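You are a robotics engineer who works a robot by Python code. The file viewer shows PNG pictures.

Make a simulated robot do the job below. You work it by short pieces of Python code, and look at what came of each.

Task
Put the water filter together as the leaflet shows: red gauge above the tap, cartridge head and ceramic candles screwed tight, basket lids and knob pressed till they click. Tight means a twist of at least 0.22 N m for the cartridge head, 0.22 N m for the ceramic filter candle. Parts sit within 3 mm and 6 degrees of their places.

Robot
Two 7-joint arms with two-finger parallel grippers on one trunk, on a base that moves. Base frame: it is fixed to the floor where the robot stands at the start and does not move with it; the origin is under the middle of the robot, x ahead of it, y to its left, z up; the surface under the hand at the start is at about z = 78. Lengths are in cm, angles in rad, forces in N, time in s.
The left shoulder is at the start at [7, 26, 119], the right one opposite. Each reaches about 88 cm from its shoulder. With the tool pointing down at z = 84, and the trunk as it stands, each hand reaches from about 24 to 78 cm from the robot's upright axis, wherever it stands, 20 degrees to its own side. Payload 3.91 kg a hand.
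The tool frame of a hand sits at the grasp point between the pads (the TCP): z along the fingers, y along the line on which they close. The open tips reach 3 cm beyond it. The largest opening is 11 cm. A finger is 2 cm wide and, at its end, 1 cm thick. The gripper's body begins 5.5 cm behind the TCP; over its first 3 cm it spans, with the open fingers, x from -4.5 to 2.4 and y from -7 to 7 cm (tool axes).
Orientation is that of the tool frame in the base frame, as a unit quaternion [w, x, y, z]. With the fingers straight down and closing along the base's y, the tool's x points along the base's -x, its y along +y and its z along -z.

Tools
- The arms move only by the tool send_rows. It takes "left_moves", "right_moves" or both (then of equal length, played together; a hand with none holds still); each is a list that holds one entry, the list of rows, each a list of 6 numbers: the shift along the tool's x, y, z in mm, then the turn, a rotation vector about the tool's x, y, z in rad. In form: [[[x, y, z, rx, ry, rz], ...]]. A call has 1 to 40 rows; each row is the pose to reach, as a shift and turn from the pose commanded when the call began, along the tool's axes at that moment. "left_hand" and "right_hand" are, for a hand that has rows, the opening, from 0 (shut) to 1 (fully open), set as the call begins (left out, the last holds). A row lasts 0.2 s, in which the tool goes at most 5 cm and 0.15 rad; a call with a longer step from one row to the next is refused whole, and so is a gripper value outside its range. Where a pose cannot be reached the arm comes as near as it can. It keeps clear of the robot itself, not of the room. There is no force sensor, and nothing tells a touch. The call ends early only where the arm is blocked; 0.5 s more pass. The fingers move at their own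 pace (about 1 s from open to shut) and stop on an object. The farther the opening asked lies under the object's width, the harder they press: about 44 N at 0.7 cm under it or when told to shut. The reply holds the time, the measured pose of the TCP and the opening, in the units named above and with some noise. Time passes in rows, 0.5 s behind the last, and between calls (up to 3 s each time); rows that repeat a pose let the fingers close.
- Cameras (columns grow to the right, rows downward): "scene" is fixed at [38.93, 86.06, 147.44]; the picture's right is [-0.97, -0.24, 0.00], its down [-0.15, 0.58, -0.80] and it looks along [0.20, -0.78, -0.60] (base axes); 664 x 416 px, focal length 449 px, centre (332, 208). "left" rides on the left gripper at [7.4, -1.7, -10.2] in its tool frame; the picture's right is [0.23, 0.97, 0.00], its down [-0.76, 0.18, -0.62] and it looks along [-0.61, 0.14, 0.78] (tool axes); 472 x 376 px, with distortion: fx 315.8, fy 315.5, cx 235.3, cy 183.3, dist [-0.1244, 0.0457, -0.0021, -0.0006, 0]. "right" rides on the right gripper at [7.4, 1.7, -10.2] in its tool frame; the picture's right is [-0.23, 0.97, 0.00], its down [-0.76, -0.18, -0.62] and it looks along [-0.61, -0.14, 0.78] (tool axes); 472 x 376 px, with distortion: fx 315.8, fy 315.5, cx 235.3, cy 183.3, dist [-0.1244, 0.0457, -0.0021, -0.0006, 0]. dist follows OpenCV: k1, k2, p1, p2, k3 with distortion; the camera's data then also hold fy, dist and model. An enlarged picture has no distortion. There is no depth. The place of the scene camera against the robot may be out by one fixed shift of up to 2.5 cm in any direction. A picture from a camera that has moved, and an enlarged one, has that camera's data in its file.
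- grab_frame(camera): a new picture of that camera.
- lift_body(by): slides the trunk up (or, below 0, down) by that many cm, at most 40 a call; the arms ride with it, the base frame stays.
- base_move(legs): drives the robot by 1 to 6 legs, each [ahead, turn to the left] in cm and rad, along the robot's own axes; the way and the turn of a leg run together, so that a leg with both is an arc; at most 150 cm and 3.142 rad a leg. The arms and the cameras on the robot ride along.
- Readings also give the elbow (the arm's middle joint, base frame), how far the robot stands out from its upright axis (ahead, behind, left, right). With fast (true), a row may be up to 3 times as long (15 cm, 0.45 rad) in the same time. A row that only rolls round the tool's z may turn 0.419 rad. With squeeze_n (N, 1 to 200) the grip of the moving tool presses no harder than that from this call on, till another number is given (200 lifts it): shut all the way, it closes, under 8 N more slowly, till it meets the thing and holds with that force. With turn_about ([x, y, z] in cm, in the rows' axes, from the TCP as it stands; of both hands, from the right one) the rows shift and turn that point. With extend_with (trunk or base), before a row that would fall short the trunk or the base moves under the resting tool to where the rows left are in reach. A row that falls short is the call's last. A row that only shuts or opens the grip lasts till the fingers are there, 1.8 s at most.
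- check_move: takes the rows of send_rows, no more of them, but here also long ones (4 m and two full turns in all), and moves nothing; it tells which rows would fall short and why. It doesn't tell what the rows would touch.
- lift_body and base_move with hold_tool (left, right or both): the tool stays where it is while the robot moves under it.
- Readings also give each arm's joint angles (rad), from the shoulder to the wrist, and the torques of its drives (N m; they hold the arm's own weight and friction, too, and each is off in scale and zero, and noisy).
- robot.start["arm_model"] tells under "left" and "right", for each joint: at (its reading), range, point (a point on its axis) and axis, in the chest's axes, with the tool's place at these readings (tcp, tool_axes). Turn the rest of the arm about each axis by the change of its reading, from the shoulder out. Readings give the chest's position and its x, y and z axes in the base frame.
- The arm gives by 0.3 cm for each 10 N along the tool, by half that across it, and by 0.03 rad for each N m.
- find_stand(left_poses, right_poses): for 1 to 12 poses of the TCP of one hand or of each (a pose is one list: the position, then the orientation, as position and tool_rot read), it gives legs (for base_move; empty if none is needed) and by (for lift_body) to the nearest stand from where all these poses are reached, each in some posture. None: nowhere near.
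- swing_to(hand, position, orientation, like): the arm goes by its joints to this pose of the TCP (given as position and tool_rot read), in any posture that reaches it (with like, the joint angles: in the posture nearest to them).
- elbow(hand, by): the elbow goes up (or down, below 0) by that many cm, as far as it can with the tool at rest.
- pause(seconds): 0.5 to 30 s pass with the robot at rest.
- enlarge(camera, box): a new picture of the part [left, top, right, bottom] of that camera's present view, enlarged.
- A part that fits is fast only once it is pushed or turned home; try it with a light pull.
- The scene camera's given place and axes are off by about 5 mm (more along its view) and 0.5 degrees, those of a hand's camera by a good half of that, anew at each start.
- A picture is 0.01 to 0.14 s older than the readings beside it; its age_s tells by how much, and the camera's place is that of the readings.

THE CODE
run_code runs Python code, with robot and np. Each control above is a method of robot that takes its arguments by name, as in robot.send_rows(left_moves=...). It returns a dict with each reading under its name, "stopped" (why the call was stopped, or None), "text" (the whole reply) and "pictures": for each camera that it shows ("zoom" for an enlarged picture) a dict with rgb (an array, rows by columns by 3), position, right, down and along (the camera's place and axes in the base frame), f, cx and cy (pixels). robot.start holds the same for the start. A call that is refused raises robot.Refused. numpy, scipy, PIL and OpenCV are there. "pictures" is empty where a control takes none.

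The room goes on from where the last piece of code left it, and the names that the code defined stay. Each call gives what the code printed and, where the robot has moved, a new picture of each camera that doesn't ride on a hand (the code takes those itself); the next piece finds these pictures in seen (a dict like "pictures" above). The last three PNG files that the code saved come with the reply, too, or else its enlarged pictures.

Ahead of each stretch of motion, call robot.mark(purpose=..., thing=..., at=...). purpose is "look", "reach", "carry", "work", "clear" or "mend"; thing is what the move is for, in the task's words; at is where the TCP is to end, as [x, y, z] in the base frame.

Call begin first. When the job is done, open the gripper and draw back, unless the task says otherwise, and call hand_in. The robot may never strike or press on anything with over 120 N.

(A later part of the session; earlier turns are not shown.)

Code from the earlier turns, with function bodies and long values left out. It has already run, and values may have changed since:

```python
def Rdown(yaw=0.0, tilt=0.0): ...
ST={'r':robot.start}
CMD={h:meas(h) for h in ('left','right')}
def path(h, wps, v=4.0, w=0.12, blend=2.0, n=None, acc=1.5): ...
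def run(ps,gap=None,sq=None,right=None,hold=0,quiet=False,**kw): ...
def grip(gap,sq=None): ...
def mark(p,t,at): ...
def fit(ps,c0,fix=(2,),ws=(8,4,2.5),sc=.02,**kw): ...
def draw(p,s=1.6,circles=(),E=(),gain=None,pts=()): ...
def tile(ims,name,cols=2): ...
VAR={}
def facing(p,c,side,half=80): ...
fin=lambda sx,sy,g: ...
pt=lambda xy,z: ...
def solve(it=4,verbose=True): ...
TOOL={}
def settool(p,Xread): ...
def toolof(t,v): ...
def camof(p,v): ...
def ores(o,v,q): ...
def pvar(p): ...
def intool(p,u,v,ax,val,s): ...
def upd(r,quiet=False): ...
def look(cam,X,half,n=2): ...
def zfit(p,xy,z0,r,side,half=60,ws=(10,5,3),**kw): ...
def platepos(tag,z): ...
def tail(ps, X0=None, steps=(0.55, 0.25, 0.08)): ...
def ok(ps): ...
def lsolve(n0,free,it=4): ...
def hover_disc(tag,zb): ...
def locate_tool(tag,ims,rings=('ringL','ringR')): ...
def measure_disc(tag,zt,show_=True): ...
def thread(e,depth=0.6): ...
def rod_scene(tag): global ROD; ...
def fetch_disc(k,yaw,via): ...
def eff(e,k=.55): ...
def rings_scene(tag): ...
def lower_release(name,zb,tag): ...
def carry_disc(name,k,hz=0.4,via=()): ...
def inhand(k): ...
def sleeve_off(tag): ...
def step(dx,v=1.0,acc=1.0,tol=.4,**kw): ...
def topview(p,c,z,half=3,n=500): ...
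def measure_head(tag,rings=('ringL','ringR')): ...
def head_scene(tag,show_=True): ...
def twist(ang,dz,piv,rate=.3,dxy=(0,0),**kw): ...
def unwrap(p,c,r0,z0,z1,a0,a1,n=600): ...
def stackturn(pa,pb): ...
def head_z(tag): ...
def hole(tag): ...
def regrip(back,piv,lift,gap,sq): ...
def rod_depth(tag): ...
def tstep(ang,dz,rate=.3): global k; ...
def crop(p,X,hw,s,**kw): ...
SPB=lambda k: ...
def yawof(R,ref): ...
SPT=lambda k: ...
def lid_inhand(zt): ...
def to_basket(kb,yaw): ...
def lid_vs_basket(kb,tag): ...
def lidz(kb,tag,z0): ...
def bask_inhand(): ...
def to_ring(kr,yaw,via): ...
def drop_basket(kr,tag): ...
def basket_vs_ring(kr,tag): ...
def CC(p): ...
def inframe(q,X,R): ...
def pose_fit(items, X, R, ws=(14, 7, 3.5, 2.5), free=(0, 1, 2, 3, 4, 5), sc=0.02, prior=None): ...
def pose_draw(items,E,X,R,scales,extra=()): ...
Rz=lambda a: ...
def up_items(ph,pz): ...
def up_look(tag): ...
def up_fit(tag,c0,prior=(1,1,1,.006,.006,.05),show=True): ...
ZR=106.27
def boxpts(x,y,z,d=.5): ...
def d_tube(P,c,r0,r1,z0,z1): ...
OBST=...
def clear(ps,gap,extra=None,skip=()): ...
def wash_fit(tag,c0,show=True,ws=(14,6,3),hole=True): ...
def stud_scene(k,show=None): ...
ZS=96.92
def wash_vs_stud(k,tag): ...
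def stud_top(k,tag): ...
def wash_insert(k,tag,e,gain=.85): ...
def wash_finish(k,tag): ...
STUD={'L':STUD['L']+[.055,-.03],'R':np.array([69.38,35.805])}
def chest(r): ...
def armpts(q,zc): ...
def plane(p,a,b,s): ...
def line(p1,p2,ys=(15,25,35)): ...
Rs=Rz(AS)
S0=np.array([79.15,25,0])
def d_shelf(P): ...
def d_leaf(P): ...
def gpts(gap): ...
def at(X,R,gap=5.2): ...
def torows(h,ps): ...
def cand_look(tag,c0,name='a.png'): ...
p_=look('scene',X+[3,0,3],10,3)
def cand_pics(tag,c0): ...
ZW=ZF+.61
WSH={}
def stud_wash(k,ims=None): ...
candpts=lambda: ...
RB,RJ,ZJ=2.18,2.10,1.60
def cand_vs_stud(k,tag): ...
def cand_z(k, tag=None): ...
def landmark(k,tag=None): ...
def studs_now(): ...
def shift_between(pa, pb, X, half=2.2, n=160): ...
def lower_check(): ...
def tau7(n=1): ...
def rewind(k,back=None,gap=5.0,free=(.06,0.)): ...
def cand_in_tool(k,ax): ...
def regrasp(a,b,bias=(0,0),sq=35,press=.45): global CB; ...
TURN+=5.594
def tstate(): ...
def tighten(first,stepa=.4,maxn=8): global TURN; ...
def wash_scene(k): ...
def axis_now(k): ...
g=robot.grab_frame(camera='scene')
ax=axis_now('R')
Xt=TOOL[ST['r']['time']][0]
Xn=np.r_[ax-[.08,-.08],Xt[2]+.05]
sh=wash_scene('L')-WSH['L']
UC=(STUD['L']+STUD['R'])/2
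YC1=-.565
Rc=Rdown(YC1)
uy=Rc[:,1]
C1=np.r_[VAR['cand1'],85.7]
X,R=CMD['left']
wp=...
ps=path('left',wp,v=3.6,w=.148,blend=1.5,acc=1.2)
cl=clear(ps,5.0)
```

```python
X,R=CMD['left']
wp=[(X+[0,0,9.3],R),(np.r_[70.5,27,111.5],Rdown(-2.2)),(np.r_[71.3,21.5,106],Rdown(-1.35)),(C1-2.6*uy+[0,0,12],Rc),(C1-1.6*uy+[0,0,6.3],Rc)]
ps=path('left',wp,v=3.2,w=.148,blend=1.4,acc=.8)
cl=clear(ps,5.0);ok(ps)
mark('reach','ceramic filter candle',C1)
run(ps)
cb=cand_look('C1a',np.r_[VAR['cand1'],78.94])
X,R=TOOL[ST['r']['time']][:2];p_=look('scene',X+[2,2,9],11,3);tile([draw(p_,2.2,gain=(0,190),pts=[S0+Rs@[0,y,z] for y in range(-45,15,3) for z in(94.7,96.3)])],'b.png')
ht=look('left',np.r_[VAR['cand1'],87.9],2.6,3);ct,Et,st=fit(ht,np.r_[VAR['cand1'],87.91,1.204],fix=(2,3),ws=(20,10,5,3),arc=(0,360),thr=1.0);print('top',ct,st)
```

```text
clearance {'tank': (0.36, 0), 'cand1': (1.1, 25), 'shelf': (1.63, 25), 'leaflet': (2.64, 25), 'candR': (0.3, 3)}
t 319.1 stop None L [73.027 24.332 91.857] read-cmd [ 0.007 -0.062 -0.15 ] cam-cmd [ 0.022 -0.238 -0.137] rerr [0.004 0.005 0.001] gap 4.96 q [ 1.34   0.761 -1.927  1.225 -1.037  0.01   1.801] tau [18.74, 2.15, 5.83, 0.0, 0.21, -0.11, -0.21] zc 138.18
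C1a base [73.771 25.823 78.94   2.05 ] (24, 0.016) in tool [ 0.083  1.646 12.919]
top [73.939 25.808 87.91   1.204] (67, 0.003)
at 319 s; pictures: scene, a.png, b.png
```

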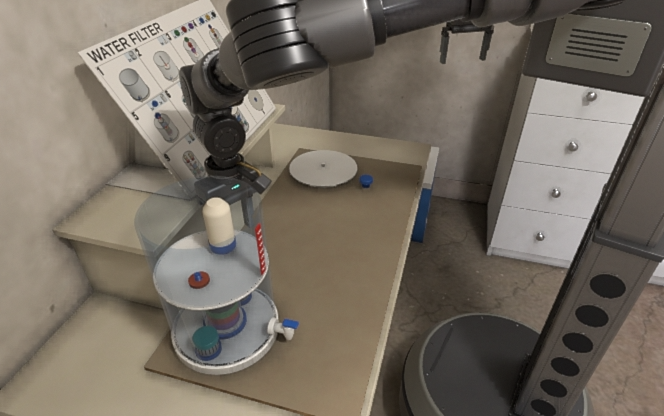

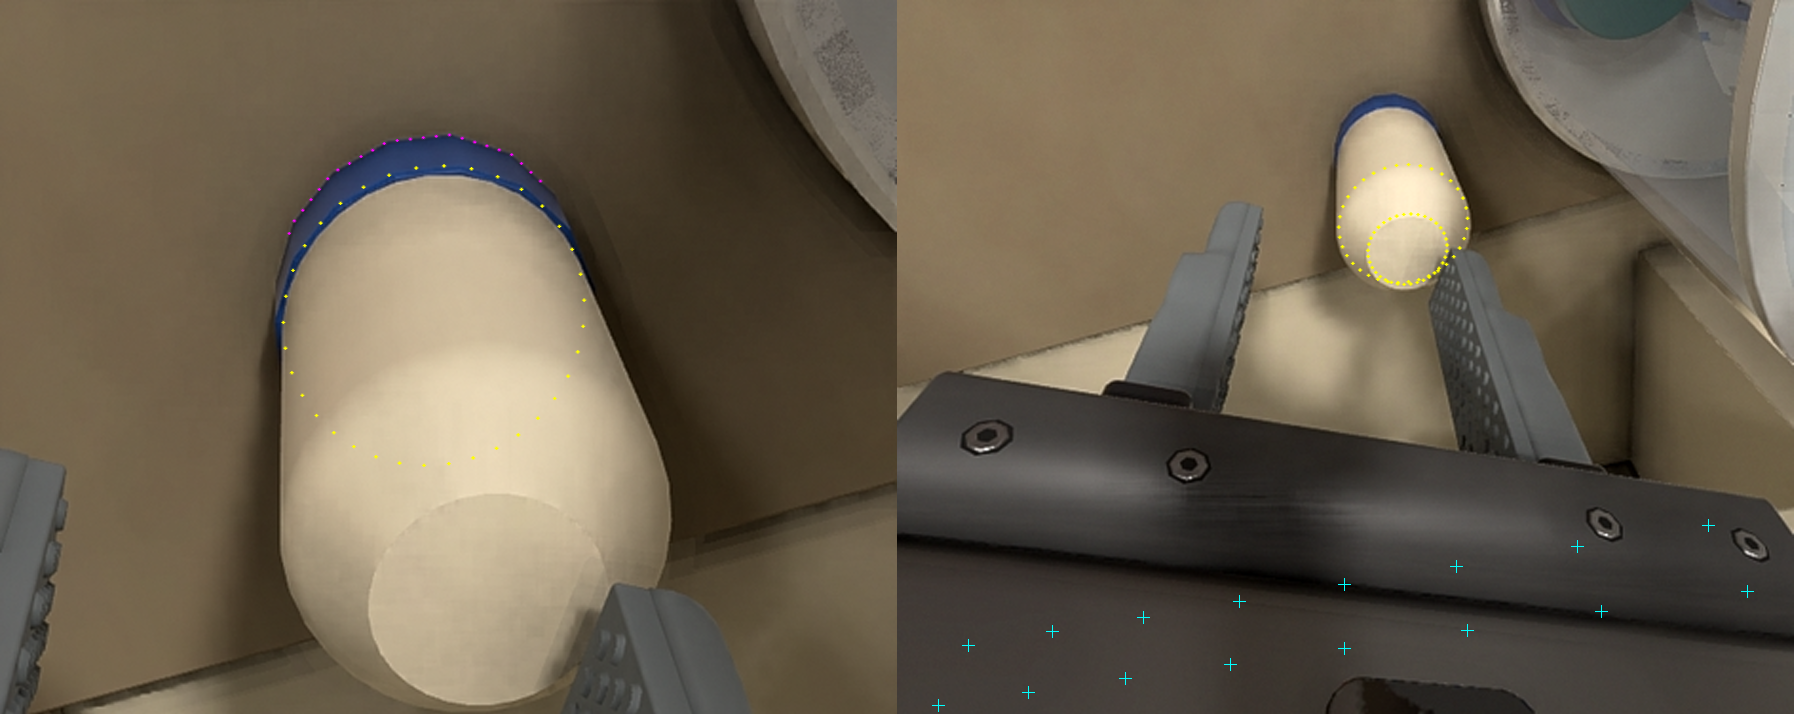

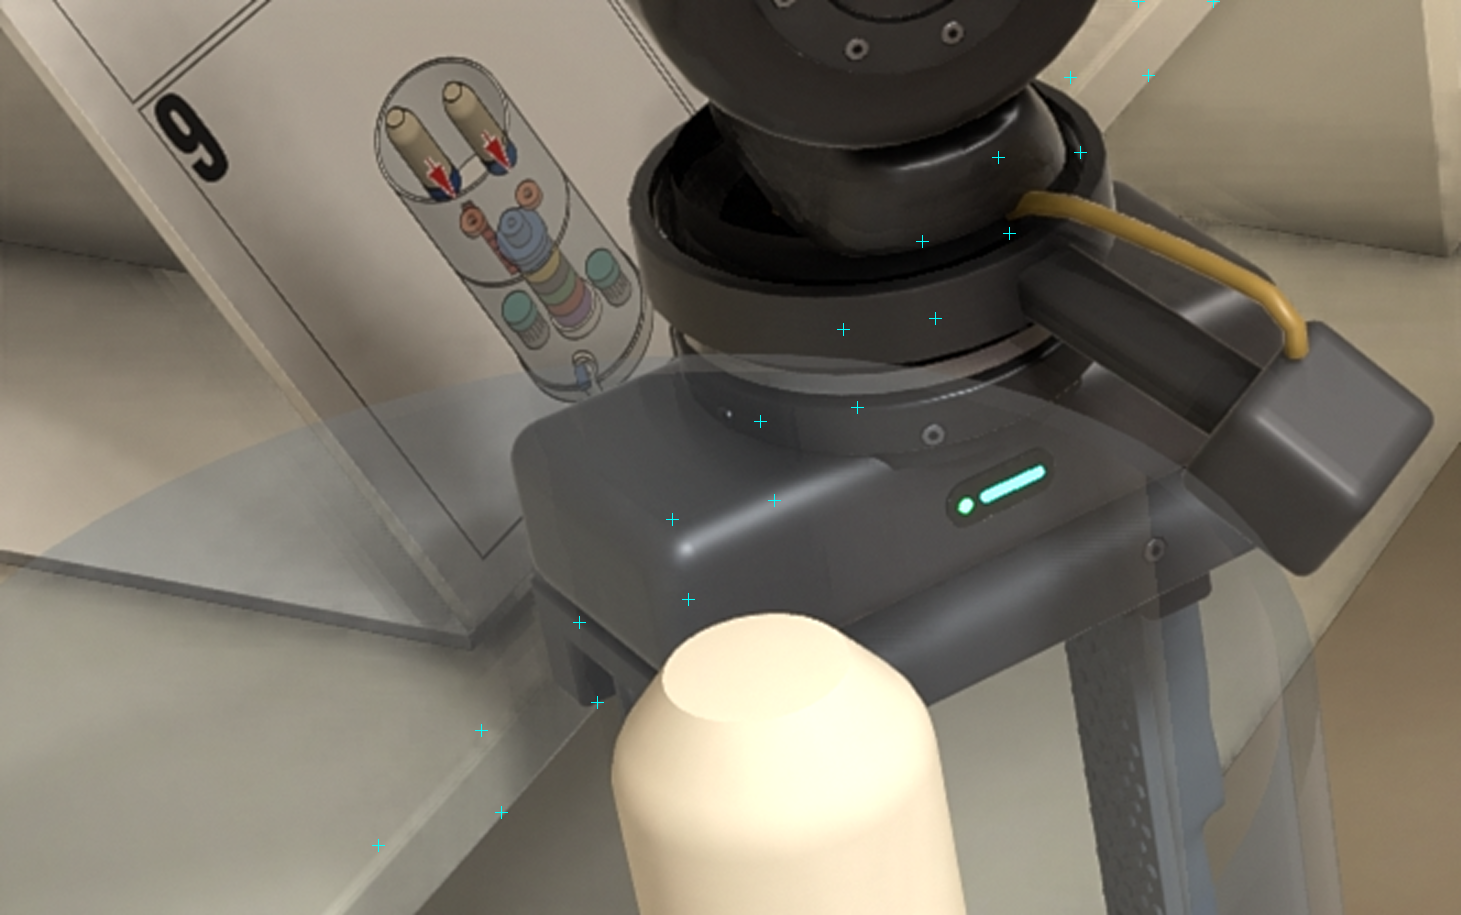

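```python
C1=np.r_[73.88,25.88,85.78]
X,R=CMD['left']
ps=tail(path('left',[(C1-1.05*uy+[0,0,5.6],Rc),(C1-.85*uy+[0,0,.7],Rc),(C1,Rc)],v=1.5,w=.1,blend=.5,acc=.5),steps=(.3,.2,.08))
for p in ps: print(p[0].round(2),at(*p,7.2))
clear(ps[2:],7.2);ok(ps)
run(ps,gap=7.2,sq=35)
ht=look('left',np.r_[73.9,25.81,87.6],2.6,3);ct,Et,st=fit(ht,np.r_[73.9,25.81,87.91,1.204],fix=(2,3),ws=(20,10,5,3),arc=(0,360),thr=1.0)
X,R=toolof(ST['r']['time'],VAR);print('top',ct,st,'in tool',R.T@(ct[:3]-X));print(at(X,R,7.2),'tank shift',wash_scene('L')-WSH['L'])
tile([draw(ht,1.9,E=Et,gain=(5,170))],'a.png')
```

```text
[73.11 24.65 91.8 ] {'tank': 1.16, 'shelf': 1.44, 'leaflet': 2.5}
[73.3  24.96 91.21] {'tank': 0.96, 'shelf': 1.07, 'leaflet': 2.18}
[73.35 25.04 90.04] {'tank': 0.92, 'shelf': 1.01, 'leaflet': 1.78}
[73.38 25.09 88.67] {'tank': 0.89, 'shelf': 0.98, 'leaflet': 1.76}
[73.41 25.13 87.3 ] {'tank': 0.87, 'shelf': 0.95, 'leaflet': 1.75}
[73.72 25.63 86.28] {'tank': 0.6, 'shelf': 0.65, 'leaflet': 1.51}
[73.8  25.76 86.02] {'tank': 0.53, 'shelf': 0.58, 'leaflet': 1.53}
[73.86 25.85 85.85] {'tank': 0.49, 'shelf': 0.53, 'leaflet': 1.57}
[73.88 25.88 85.78] {'tank': 0.48, 'shelf': 0.51, 'leaflet': 1.6}
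clearance {'tank': (0.48, 6), 'cand1': (0.3, 0), 'shelf': (0.51, 6), 'leaflet': (1.51, 4), 'candR': (3.89, 6)}
t 321.0 stop None L [73.966 25.861 85.681] read-cmd [ 0.11  0.02 -0.06] cam-cmd [ 0.062 -0.059 -0.139] rerr [ 0.004  0.004 -0.   ] gap 7.17 q [ 1.211  0.677 -1.943  0.974 -0.925  0.08   1.681] tau [19.28, 2.7, 4.34, 0.12, 0.12, 0.08, -0.09] zc 138.18
top [73.99  25.774 87.91   1.204] (70, 0.004) in tool [-0.054 -0.057 -2.23 ]
{'tank': 0.59, 'shelf': 0.38, 'leaflet': 1.62} tank shift [-0.002 -0.001]
at 321 s; pictures: scene, a.png
```

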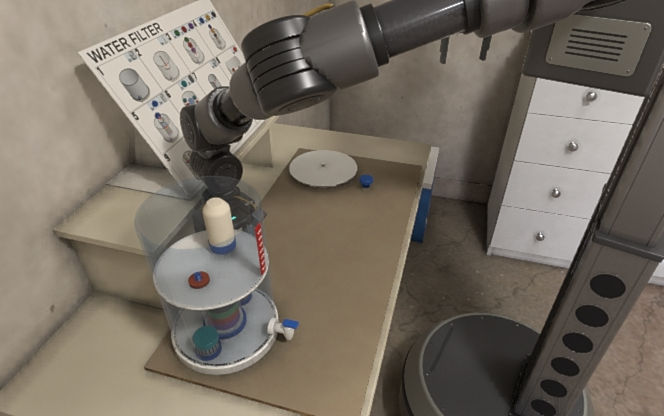

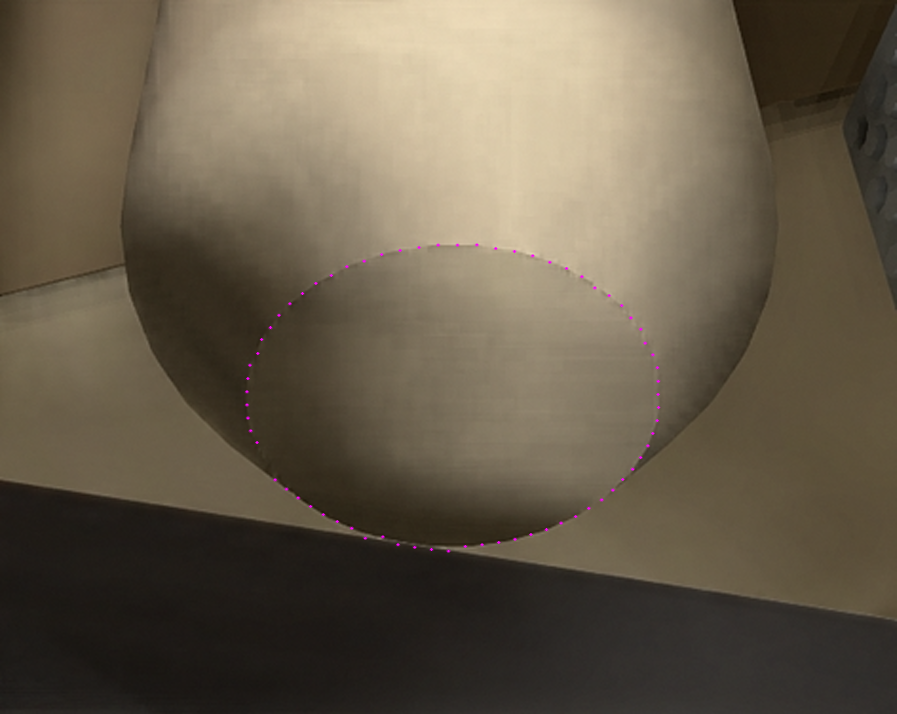

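```python
grip(0,35)
a,b=cand_in_tool('L',np.array([73.95,25.8]))
X,R=toolof(ST['r']['time'],VAR);hb=look('left',np.r_[73.95,25.8,79.9],3.6,4)
cb,Eb,st=fit(hb,[73.95,25.8,78.94,RB],fix=(2,3),ws=(10,5,3),arc=facing(hb,np.r_[73.95,25.8,79],'near',70),pol=(1,.5,-.6),n=144);print('base in tool',R.T@(cb[:3]-X),st)
CB=R.T@(cb[:3]-X)
STUD['L'],WSH['L']=stud_wash('L')
YH=.62;Rh=Rdown(YH);Xh=np.r_[STUD['L']-[.03,-.02],ZS+.45]-Rh@CB
X,R=CMD['left']
ps=tail(path('left',[(X-.9*uy+[0,0,.9],R),(X-2.6*uy+[0,0,4],R),(X-3.2*uy+[0,0,16],R),(np.r_[71,24.5,115.2],Rdown(-.15)),(np.r_[Xh[:2]+[0,-.4],115.2],Rdown(.35)),(Xh+[0,-.2,3],Rh),(Xh,Rh)],v=4.0,w=.14,blend=1.3,acc=.7))
for p in ps: print(p[0].round(1),round(yawof(p[1],0),2),at(*p,4.1))
clear(ps,4.1,extra=candpts(),skip=('cand1',));ok(ps)
```

```text
t 322.4 stop None L [74.006 25.814 85.63 ] read-cmd [ 0.15 -0.03 -0.11] cam-cmd [ 0.102 -0.102 -0.19 ] rerr [ 0.005  0.004 -0.001] gap 4.05 q [ 1.211  0.674 -1.943  0.969 -0.925  0.082  1.681] tau [19.0, 3.64, 4.98, -0.38, 0.01, -0.09, -0.07] zc 138.18
top in tool [-0.018  0.019 -2.268] (64, 0.003) junction in tool [-0.02  -0.005  5.102] (30, 0.002) gap to seat -16.852
base in tool [-0.034 -0.007  6.69 ] (51, 0.011)
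L stud top [69.777 43.714] (18, 0.005) stud foot [69.678 43.76 ] (19, 0.002) washer [69.737 43.691] [(32, -0.007), (32, -0.005)]
[73.7 25.6 86.1] -0.56 {'tank': 0.59, 'shelf': 0.65, 'leaflet': 1.55}
[73.4 25.1 86.9] -0.56 {'tank': 0.91, 'shelf': 1.0, 'leaflet': 1.78}
[72.9 24.3 88.5] -0.56 {'tank': 1.38, 'shelf': 1.46, 'leaflet': 2.05}
[72.5 23.6 90.8] -0.56 {'tank': 1.81, 'shelf': 1.84, 'leaflet': 2.49}
[72.4 23.5 93.9] -0.56 {'tank': 1.91, 'shelf': 3.48, 'leaflet': 4.03}
[72.3 23.3 97.8] -0.56 {'tank': 2.03, 'shelf': 4.1, 'leaflet': 4.33}
[ 72.1  23.2 101.7] -0.56 {'tank': 2.22, 'shelf': 5.06, 'leaflet': 6.06}
[ 71.8  23.6 105.7] -0.45 {'tank': 3.73, 'shelf': 8.08, 'leaflet': 8.43}
[ 71.5  23.9 109.6] -0.32 {'tank': 3.62, 'shelf': 11.7, 'leaflet': 10.86}
[ 71.1  24.3 113.5] -0.2 {'tank': 5.27, 'shelf': 15.51, 'leaflet': 13.33}
[ 70.8  26.7 115.2] -0.09 {'tank': 5.99, 'shelf': 17.36, 'leaflet': 14.84}
[ 70.6  30.6 115.2] 0.01 {'tank': 6.07, 'shelf': 17.54, 'leaflet': 15.14}
[ 70.3  34.6 115.2] 0.12 {'tank': 5.94, 'shelf': 17.58, 'leaflet': 15.73}
[ 70.   38.5 115.2] 0.22 {'tank': 7.21, 'shelf': 17.64, 'leaflet': 17.31}
[ 69.8  42.4 115.2] 0.33 {'tank': 6.46, 'shelf': 17.66, 'leaflet': 19.63}
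[ 69.7  43.4 112.3] 0.44 {'tank': 3.5, 'shelf': 15.09, 'leaflet': 19.3}
[ 69.7  43.5 109.3] 0.55 {'tank': 1.65, 'shelf': 12.45, 'leaflet': 18.4}
[ 69.7  43.5 107. ] 0.61 {'tank': 1.16, 'shelf': 10.59, 'leaflet': 17.79}
[ 69.7  43.7 104.9] 0.62 {'tank': 1.04, 'shelf': 9.25, 'leaflet': 17.26}
[ 69.7  43.7 104.4] 0.62 {'tank': 1.01, 'shelf': 8.93, 'leaflet': 17.11}
[ 69.7  43.7 104.1] 0.62 {'tank': 0.99, 'shelf': 8.8, 'leaflet': 17.04}
[ 69.7  43.7 104.1] 0.62 {'tank': 0.99, 'shelf': 8.75, 'leaflet': 17.02}
clearance {'tank': (0.5, 0), 'shelf': (0.54, 0), 'leaflet': (1.55, 0), 'candR': (2.47, 18)}
at 322 s; pictures: scene, a.png
```

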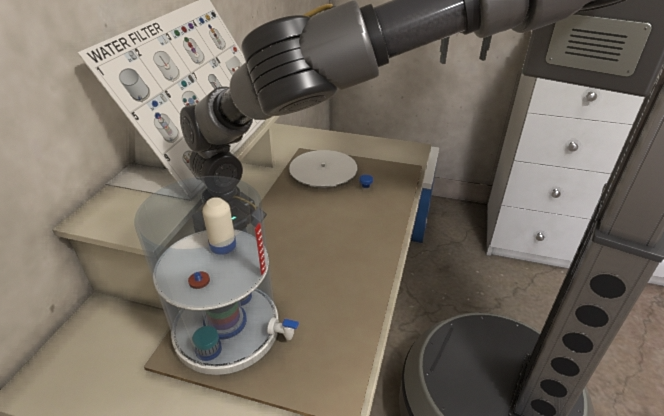

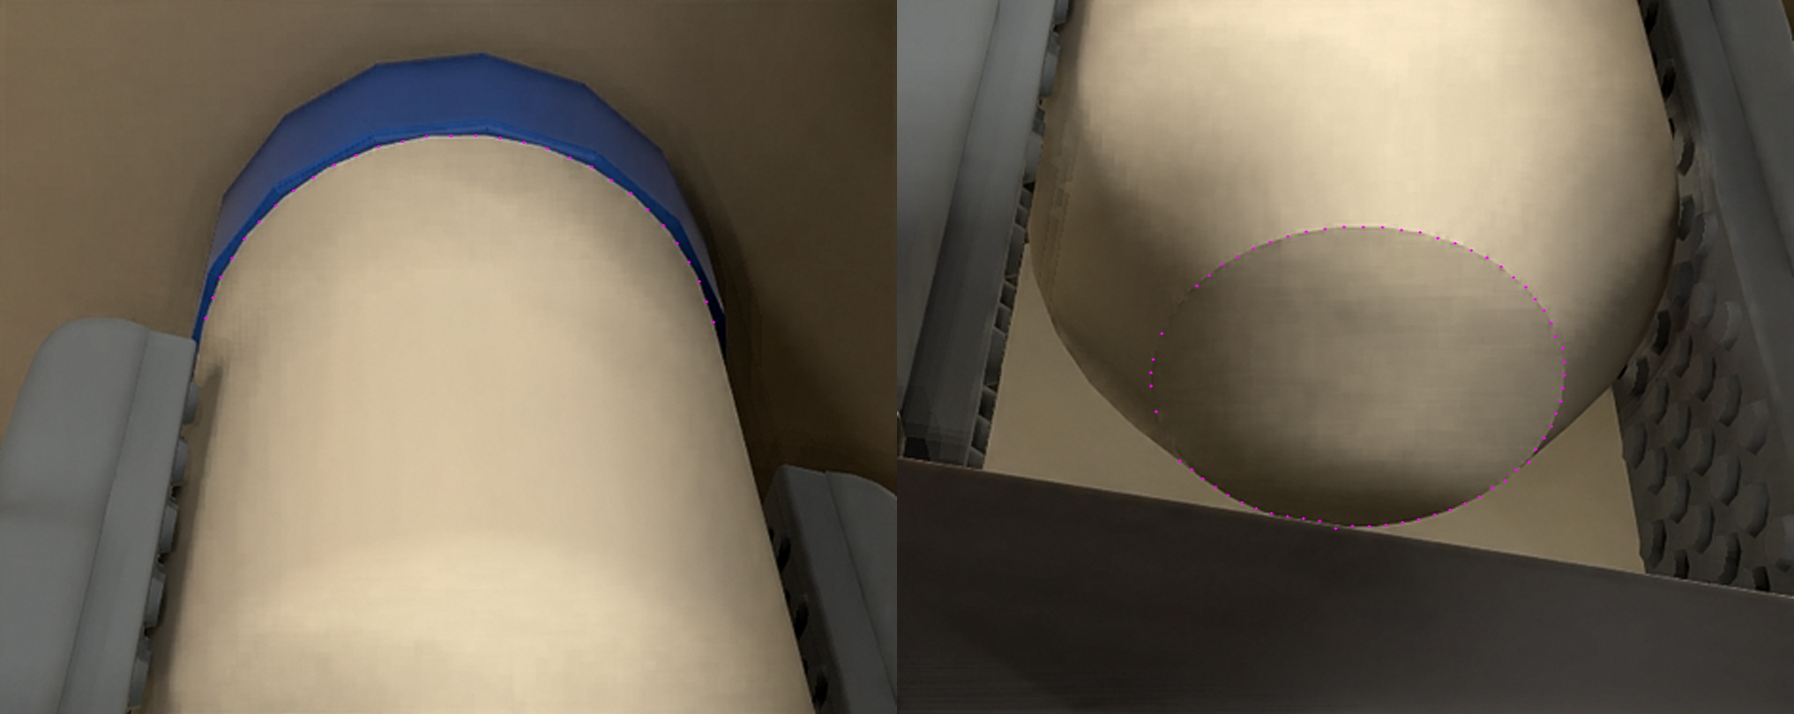

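```python
X,R=CMD['left']
ps=tail(path('left',[(X-.35*uy+[0,0,1.0],R),(X-2.4*uy+[0,0,4.5],R),(X-3.2*uy+[0,0,16],R),(np.r_[71,24.5,115.2],Rdown(-.15)),(np.r_[Xh[:2]+[0,-.4],115.2],Rdown(.35)),(Xh+[0,-.2,3],Rh),(Xh,Rh)],v=4.0,w=.14,blend=1.0,acc=.7))
clear(ps,4.1,extra=candpts(),skip=('cand1',));ok(ps)
mark('carry','ceramic filter candle',Xh-[0,0,1.2])
run(ps);del OBST['cand1']
sol=cand_vs_stud('L','C1d')
```

```text
clearance {'tank': (0.49, 0), 'shelf': (0.52, 0), 'leaflet': (1.48, 0), 'candR': (2.47, 18)}
t 327.0 stop None L [ 69.809  43.656 103.9  ] read-cmd [ 0.025 -0.14  -0.14 ] cam-cmd [ 0.163  0.011 -0.18 ] rerr [ 0.005  0.004 -0.002] gap 4.07 q [ 1.759  1.178 -2.187  1.386 -1.154  0.148  2.704] tau [13.74, -2.9, 6.2, 0.12, 0.11, -0.07, -0.01] zc 138.09
base in tool [-0.056  0.     6.69 ] z 97.21 | by tool [0.051 0.009] | hand [0.015 0.066] (52, 0.009) (30, 0.002) | scene [ 0.055 -0.107] (64, 0.011) (35, 0.001) washer moved [ 0.006 -0.002] | both [0.017 0.037 0.095]
at 327 s; pictures: scene, a.png
```

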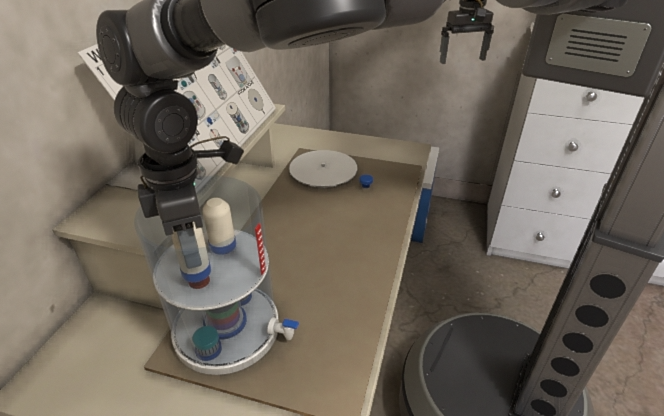

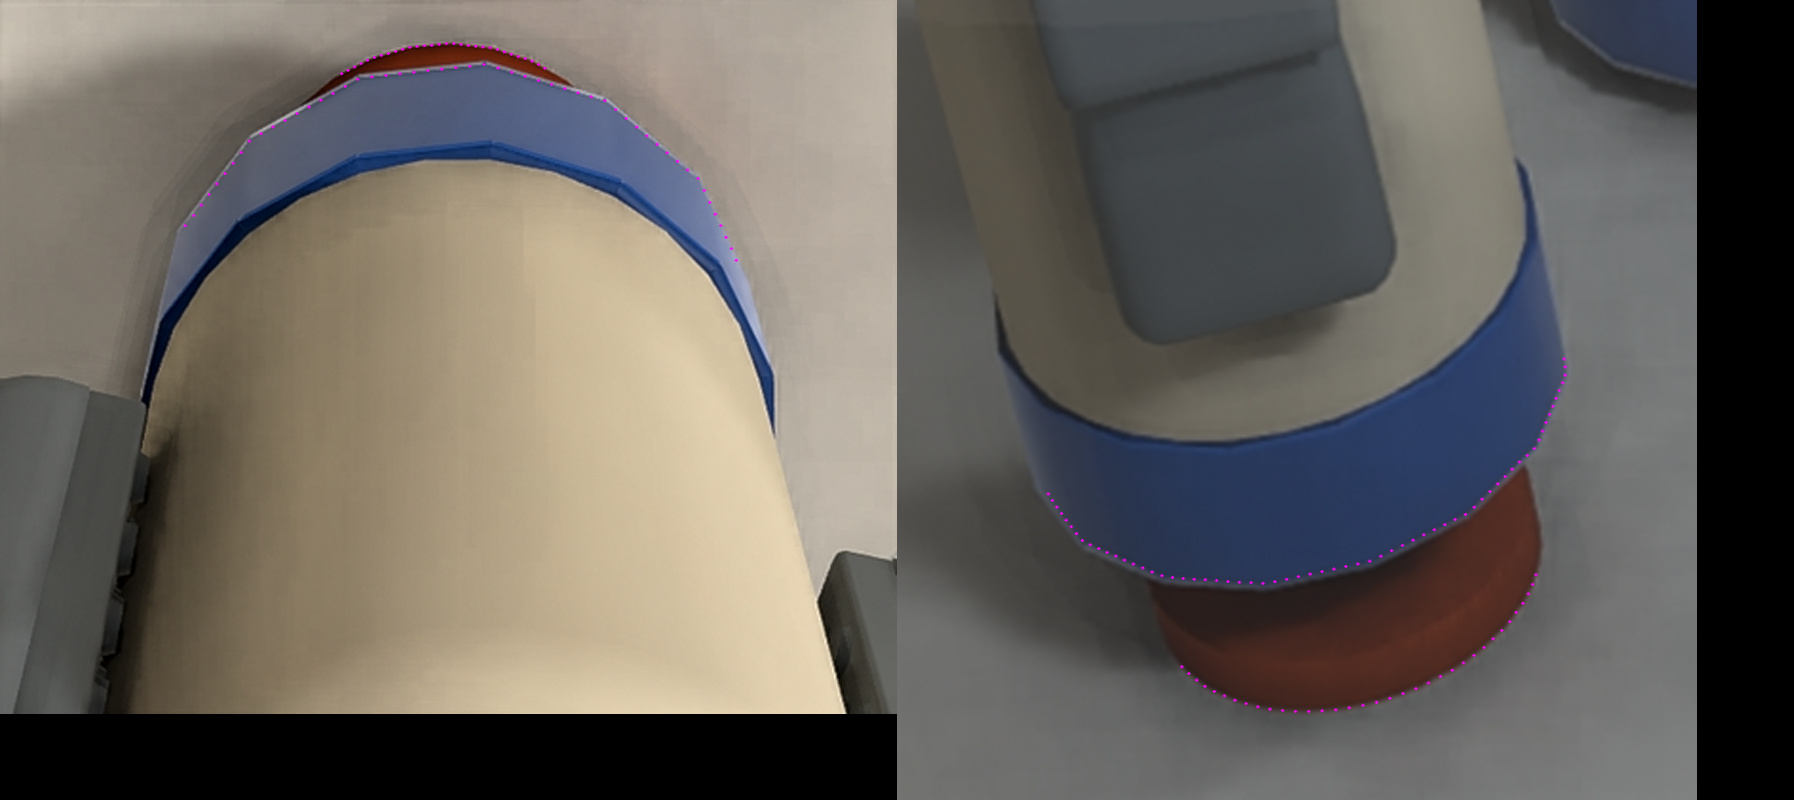

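```python
X,R=CMD['left'];d=np.array([-.025,0,0])
run([(X+d+[0,0,-z],R) for z in(.12,.26,.42,.62)])
ez=TOOL[ST['r']['time']][0][2]-CMD['left'][0][2];print('ez',ez)
zb=(TOOL[ST['r']['time']][0][2]-CB[2])
if zb<ZS-.17:
    X,R=CMD['left'];d=np.array([-.06,.1,0])
    run([(X+d*f+[0,0,-z],R) for f,z in((.5,.25),(.8,.55),(1,.85),(1,1.05))])
tile([cand_z('L')],'a.png')
```

```text
t 328.1 stop None L [ 69.802  43.672 103.234] read-cmd [ 0.03 -0.04 -0.26] cam-cmd [ 0.193 -0.057 -0.152] rerr [ 0.004  0.004 -0.002] gap 4.07 q [ 1.738  1.175 -2.185  1.377 -1.136  0.148  2.702] tau [13.47, -1.49, 6.6, -0.51, 0.15, -0.06, -0.1] zc 138.09
ez -0.2057878229745569
t 329.1 stop None L [ 69.713  43.832 102.831] read-cmd [ 0.1  -0.    0.41] cam-cmd [0.067 0.023 0.472] rerr [-0.002  0.004 -0.002] gap 4.07 q [ 1.66   1.182 -2.079  1.351 -1.166  0.127  2.67 ] tau [9.68, -0.92, 4.71, 1.03, 0.39, 0.26, -0.12] zc 138.24
gap to seat: by tool 0.361 by scene 0.376 sideways [-0.001 -0.001] (35, 0.002) | by tool xy [-0.057  0.121] press 0.44
at 329 s; pictures: scene, a.png
```

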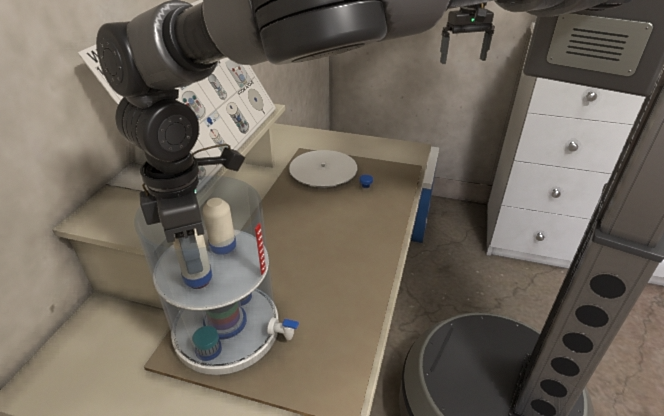

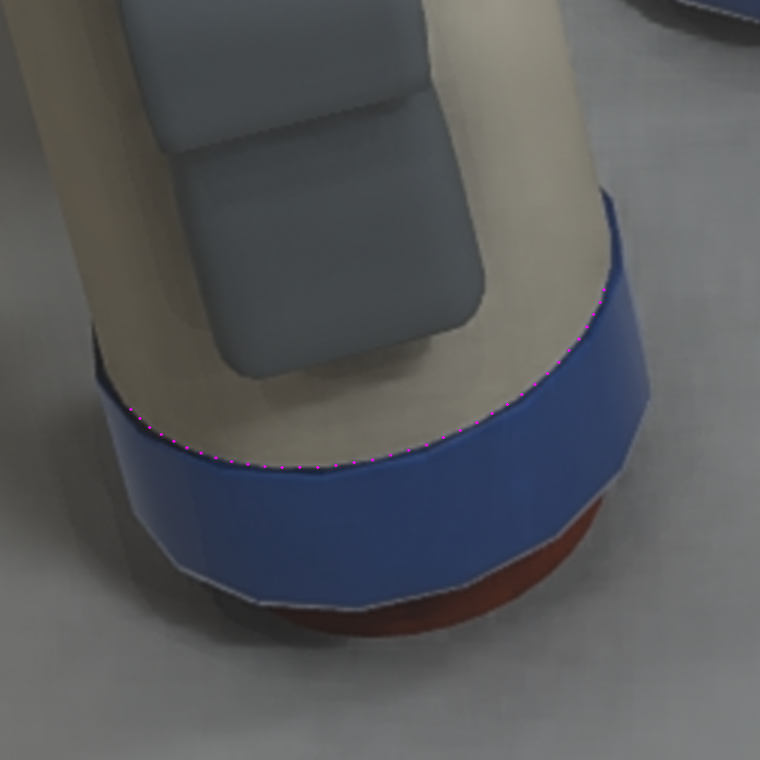

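```python
def junction(k,gap):
    p=look('scene',np.r_[STUD[k],ZW+gap+.8],2,6);c=np.r_[STUD[k],ZW+gap+ZJ,RJ]
    return fit(p,c,fix=(2,3),ws=(16,8,3),arc=facing(p,c,'near',70),pol=(-1,-1,-.3),n=90)[0][:2]
JR0=junction('R',-.07);print(JR0-STUD['R'])
def axis_now(k='L'):
    aL=junction('L',max(.376-.0237*TURN,-.07));aR=junction('R',-.07);d=aL-aR
    print('upper tank off centre',(aL+aR)/2-VAR['ring'],'line',np.degrees(np.arctan2(d[1],d[0])).round(2),'spacing',np.linalg.norm(d).round(3));return aL
TURN=0;axis_now()
mark('work','ceramic filter candle',CMD['left'][0]+[0,0,-.4])
PIV=np.array([-.04,0,0.])
twist(5.4,-.13,PIV,rate=.3,dxy=(-.1,.08));TURN+=5.4
ax=axis_now()
PIV=np.zeros(3)
ax=rewind('L',back=4.7,free=(.08,-.12))
a,b=cand_in_tool('L',ax)
```

```text
[-0.03   0.006]
upper tank off centre [ 0.194 -0.123] line 87.35 spacing 7.999
t 333.4 stop None L [ 69.738  43.765 102.735] read-cmd [ 0.2   -0.133  0.47 ] cam-cmd [ 0.156 -0.104  0.481] rerr [-0.003  0.001  0.001] gap 4.07 q [ 1.742  1.171 -2.222  1.374 -1.098  0.162 -2.691] tau [8.6, -2.55, 2.43, 1.0, -0.08, 0.4, -0.06] zc 138.19
upper tank off centre [ 0.193 -0.122] line 87.35 spacing 8.0
upper tank off centre [ 0.193 -0.122] line 87.35 spacing 8.0
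t 334.2 stop None L [ 69.772  43.822 102.656] read-cmd [ 0.096 -0.085 -0.045] cam-cmd [ 0.06   0.059 -0.114] rerr [-0.001  0.004  0.001] gap 5.05 q [ 1.744  1.168 -2.224  1.374 -1.101  0.162 -2.69 ] tau [13.19, -2.76, 5.82, -0.32, 0.14, -0.04, 0.0] zc 138.16
open: tool - axis [-0.002  0.107]
t 337.1 stop None L [ 69.898  43.667 102.792] read-cmd [ 0.196 -0.195  0.025] cam-cmd [ 0.212 -0.14   0.089] rerr [-0.003  0.004  0.002] gap 5.05 q [ 1.41   1.206 -1.672  1.307 -1.318  0.014  1.894] tau [13.64, 3.3, 6.46, 0.83, -0.02, 0.05, -0.15] zc 138.26
wound back: tool - axis [ 0.124 -0.048]
top in tool [ 0.074 -0.013 -2.222] (70, 0.002) junction in tool [ 0.068 -0.006  5.148] (30, 0.003) gap to seat 0.264
at 337 s; pictures: scene, a.png
```

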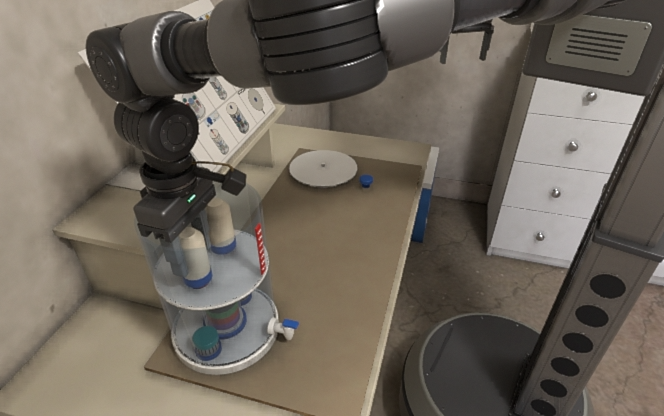

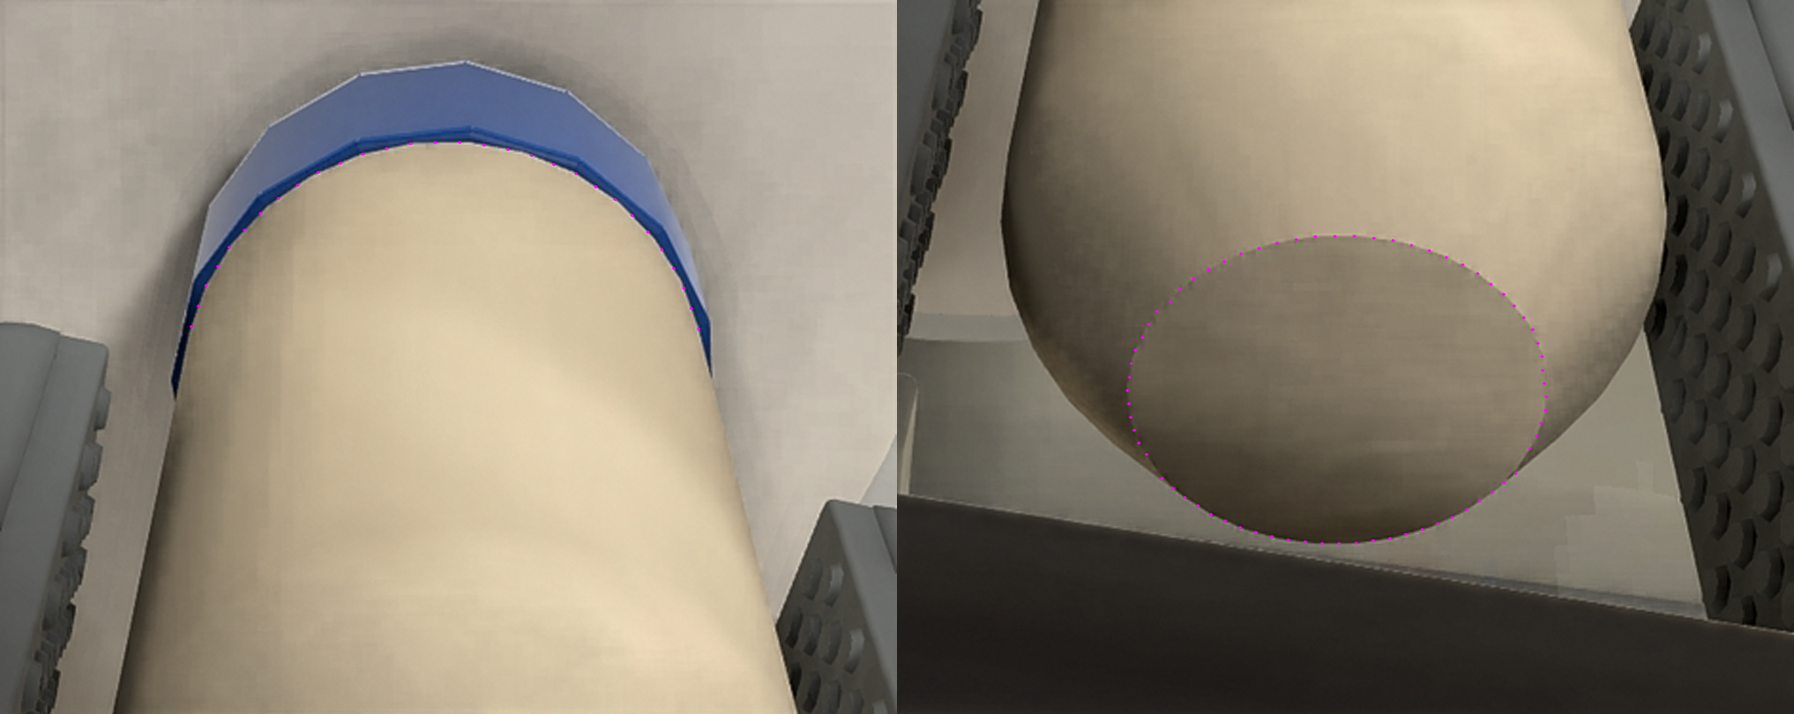

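```python
def regrasp(a,b,pre=(0,0),bias=(0,0),sq=35,press=.45):
    global CB
    X,R=CMD['left'];Xt,Rt=toolof(ST['r']['time'],VAR);c=(a*.6+b*.4);d=Rt@np.r_[c[:2],0];d[2]=0
    run([(X+d,R)],gap=0,sq=sq,hold=2)
    CB=np.array([0,0,a[2]+8.97]);X,R=CMD['left'];P=np.r_[pre,0]
    run(([(X+P*.6,R),(X+P,R)] if np.any(P) else [])+[(X+P+np.r_[bias,-press]*f,R) for f in(.5,1)])
regrasp(a,b,pre=(-.15,.12))
axis_now()
twist(4.6,-.11,PIV,rate=.3);TURN+=4.6
ax=rewind('L',back=4.6,free=(.12,-.1))
a,b=cand_in_tool('L',ax)
```

```text
t 338.2 stop None L [ 69.866  43.658 102.771] read-cmd [ 0.238 -0.2    0.005] cam-cmd [ 0.25  -0.144  0.066] rerr [-0.003  0.005  0.003] gap 4.06 q [ 1.41   1.206 -1.67   1.307 -1.318  0.014  1.895] tau [12.35, 2.4, 5.04, 0.36, -0.01, -0.11, -0.02] zc 138.26
t 339.2 stop None L [ 69.69   43.853 102.75 ] read-cmd [ 0.188 -0.05   0.485] cam-cmd [ 0.249 -0.143  0.445] rerr [-0.003  0.005  0.003] gap 4.06 q [ 1.405  1.211 -1.669  1.311 -1.314  0.014  1.892] tau [6.77, 3.03, 4.03, 0.53, -0.49, 0.13, -0.05] zc 138.33
upper tank off centre [ 0.066 -0.066] line 87.77 spacing 8.006
t 343.0 stop None L [ 69.667  43.903 102.675] read-cmd [ 0.188 -0.01   0.495] cam-cmd [ 0.201 -0.084  0.504] rerr [-0.004 -0.004  0.004] gap 4.06 q [ 1.7    1.178 -2.168  1.365 -1.107  0.147 -2.602] tau [9.23, -1.73, 3.47, 0.4, 0.23, 0.04, -0.26] zc 138.48
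upper tank off centre [ 0.072 -0.065] line 87.72 spacing 8.002
t 344.1 stop None L [ 69.711  43.803 102.489] read-cmd [ 0.201 -0.094 -0.215] cam-cmd [ 0.203 -0.048 -0.156] rerr [0.002 0.009 0.   ] gap 5.07 q [ 1.7    1.171 -2.169  1.363 -1.117  0.147 -2.601] tau [13.55, -1.66, 6.66, -0.53, 0.02, 0.02, 0.0] zc 138.53
open: tool - axis [0.082 0.029]
t 346.9 stop None L [ 69.753  43.738 102.684] read-cmd [ 0.221 -0.074  0.025] cam-cmd [ 0.267 -0.197 -0.007] rerr [0.    0.009 0.001] gap 5.07 q [ 1.388  1.21  -1.635  1.309 -1.332  0.     1.89 ] tau [13.14, 3.15, 6.62, 0.4, -0.01, -0.03, -0.14] zc 138.21
wound back: tool - axis [ 0.124 -0.035]
top in tool [ 0.112  0.046 -2.245] (68, 0.002) junction in tool [0.111 0.04  5.125] (30, 0.003) gap to seat 0.18
at 347 s; pictures: scene, a.png
```

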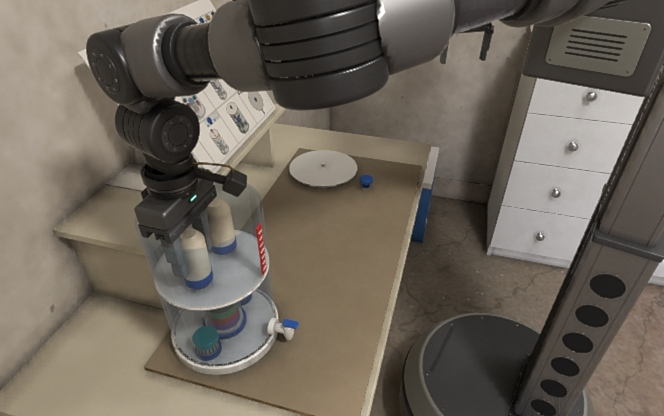

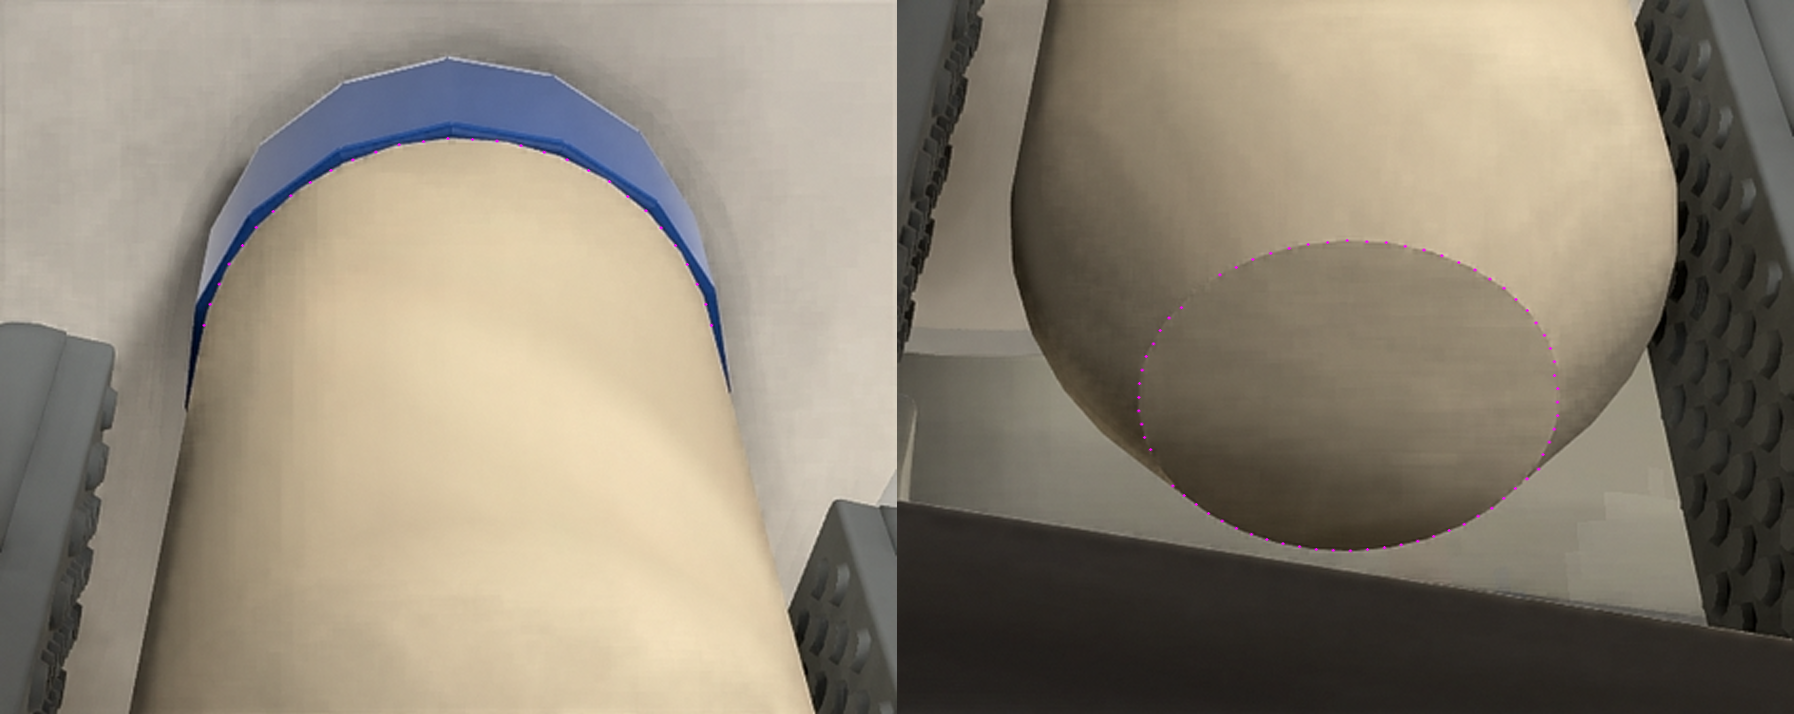

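```python
regrasp(a,b,bias=(0,.03))
twist(4.6,-.11,PIV,rate=.3);TURN+=4.6;print(tstate())
ax=rewind('L',back=4.9,free=(.2,-.11))
a,b=cand_in_tool('L',ax)
```

```text
t 348.0 stop None L [ 69.633  43.883 102.565] read-cmd [ 0.289 -0.036 -0.175] cam-cmd [ 0.175 -0.05  -0.045] rerr [0.001 0.006 0.001] gap 4.06 q [ 1.384  1.211 -1.634  1.312 -1.33   0.     1.892] tau [14.36, 3.64, 7.17, 1.13, 0.38, -0.22, 0.0] zc 138.23
t 348.6 stop None L [ 69.633  43.888 102.565] read-cmd [ 0.289 -0.056  0.275] cam-cmd [ 0.176 -0.081  0.406] rerr [0.001 0.005 0.002] gap 4.06 q [ 1.381  1.208 -1.634  1.304 -1.328  0.002  1.887] tau [9.57, 1.98, 5.18, 0.12, 0.09, -0.09, -0.11] zc 138.26
t 352.5 stop None L [ 69.678  43.912 102.41 ] read-cmd [0.309 0.034 0.345] cam-cmd [ 0.245 -0.122  0.245] rerr [-0.006  0.001 -0.001] gap 4.06 q [ 1.696  1.182 -2.161  1.367 -1.11   0.145 -2.611] tau [11.91, -2.72, 5.39, -0.49, 0.02, -0.21, -0.17] zc 138.5
(-0.17, np.float64(-0.0012))
upper tank off centre [ 0.08  -0.018] line 87.61 spacing 8.002
t 353.9 stop None L [ 69.639  43.86  102.428] read-cmd [0.186 0.019 0.   ] cam-cmd [ 0.205 -0.161  0.037] rerr [ 0.001  0.004 -0.003] gap 4.96 q [ 1.696  1.18  -2.162  1.372 -1.115  0.136 -2.604] tau [12.31, -2.15, 5.32, -0.12, 0.12, 0.01, -0.14] zc 138.5
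open: tool - axis [-0.004  0.039]
t 356.8 stop None L [ 69.681  43.929 102.41 ] read-cmd [ 0.236  0.049 -0.03 ] cam-cmd [ 0.239 -0.052  0.031] rerr [-0.002  0.005  0.004] gap 4.96 q [ 1.36   1.213 -1.606  1.307 -1.332 -0.009  2.185] tau [12.72, 3.92, 6.24, 1.22, 0.01, 0.03, -0.14] zc 138.2
wound back: tool - axis [0.038 0.108]
top in tool [-0.02  -0.013 -2.436] (58, 0.002) junction in tool [-0.019 -0.026  4.934] (30, 0.002) gap to seat 0.096
at 357 s; pictures: scene, a.png
```

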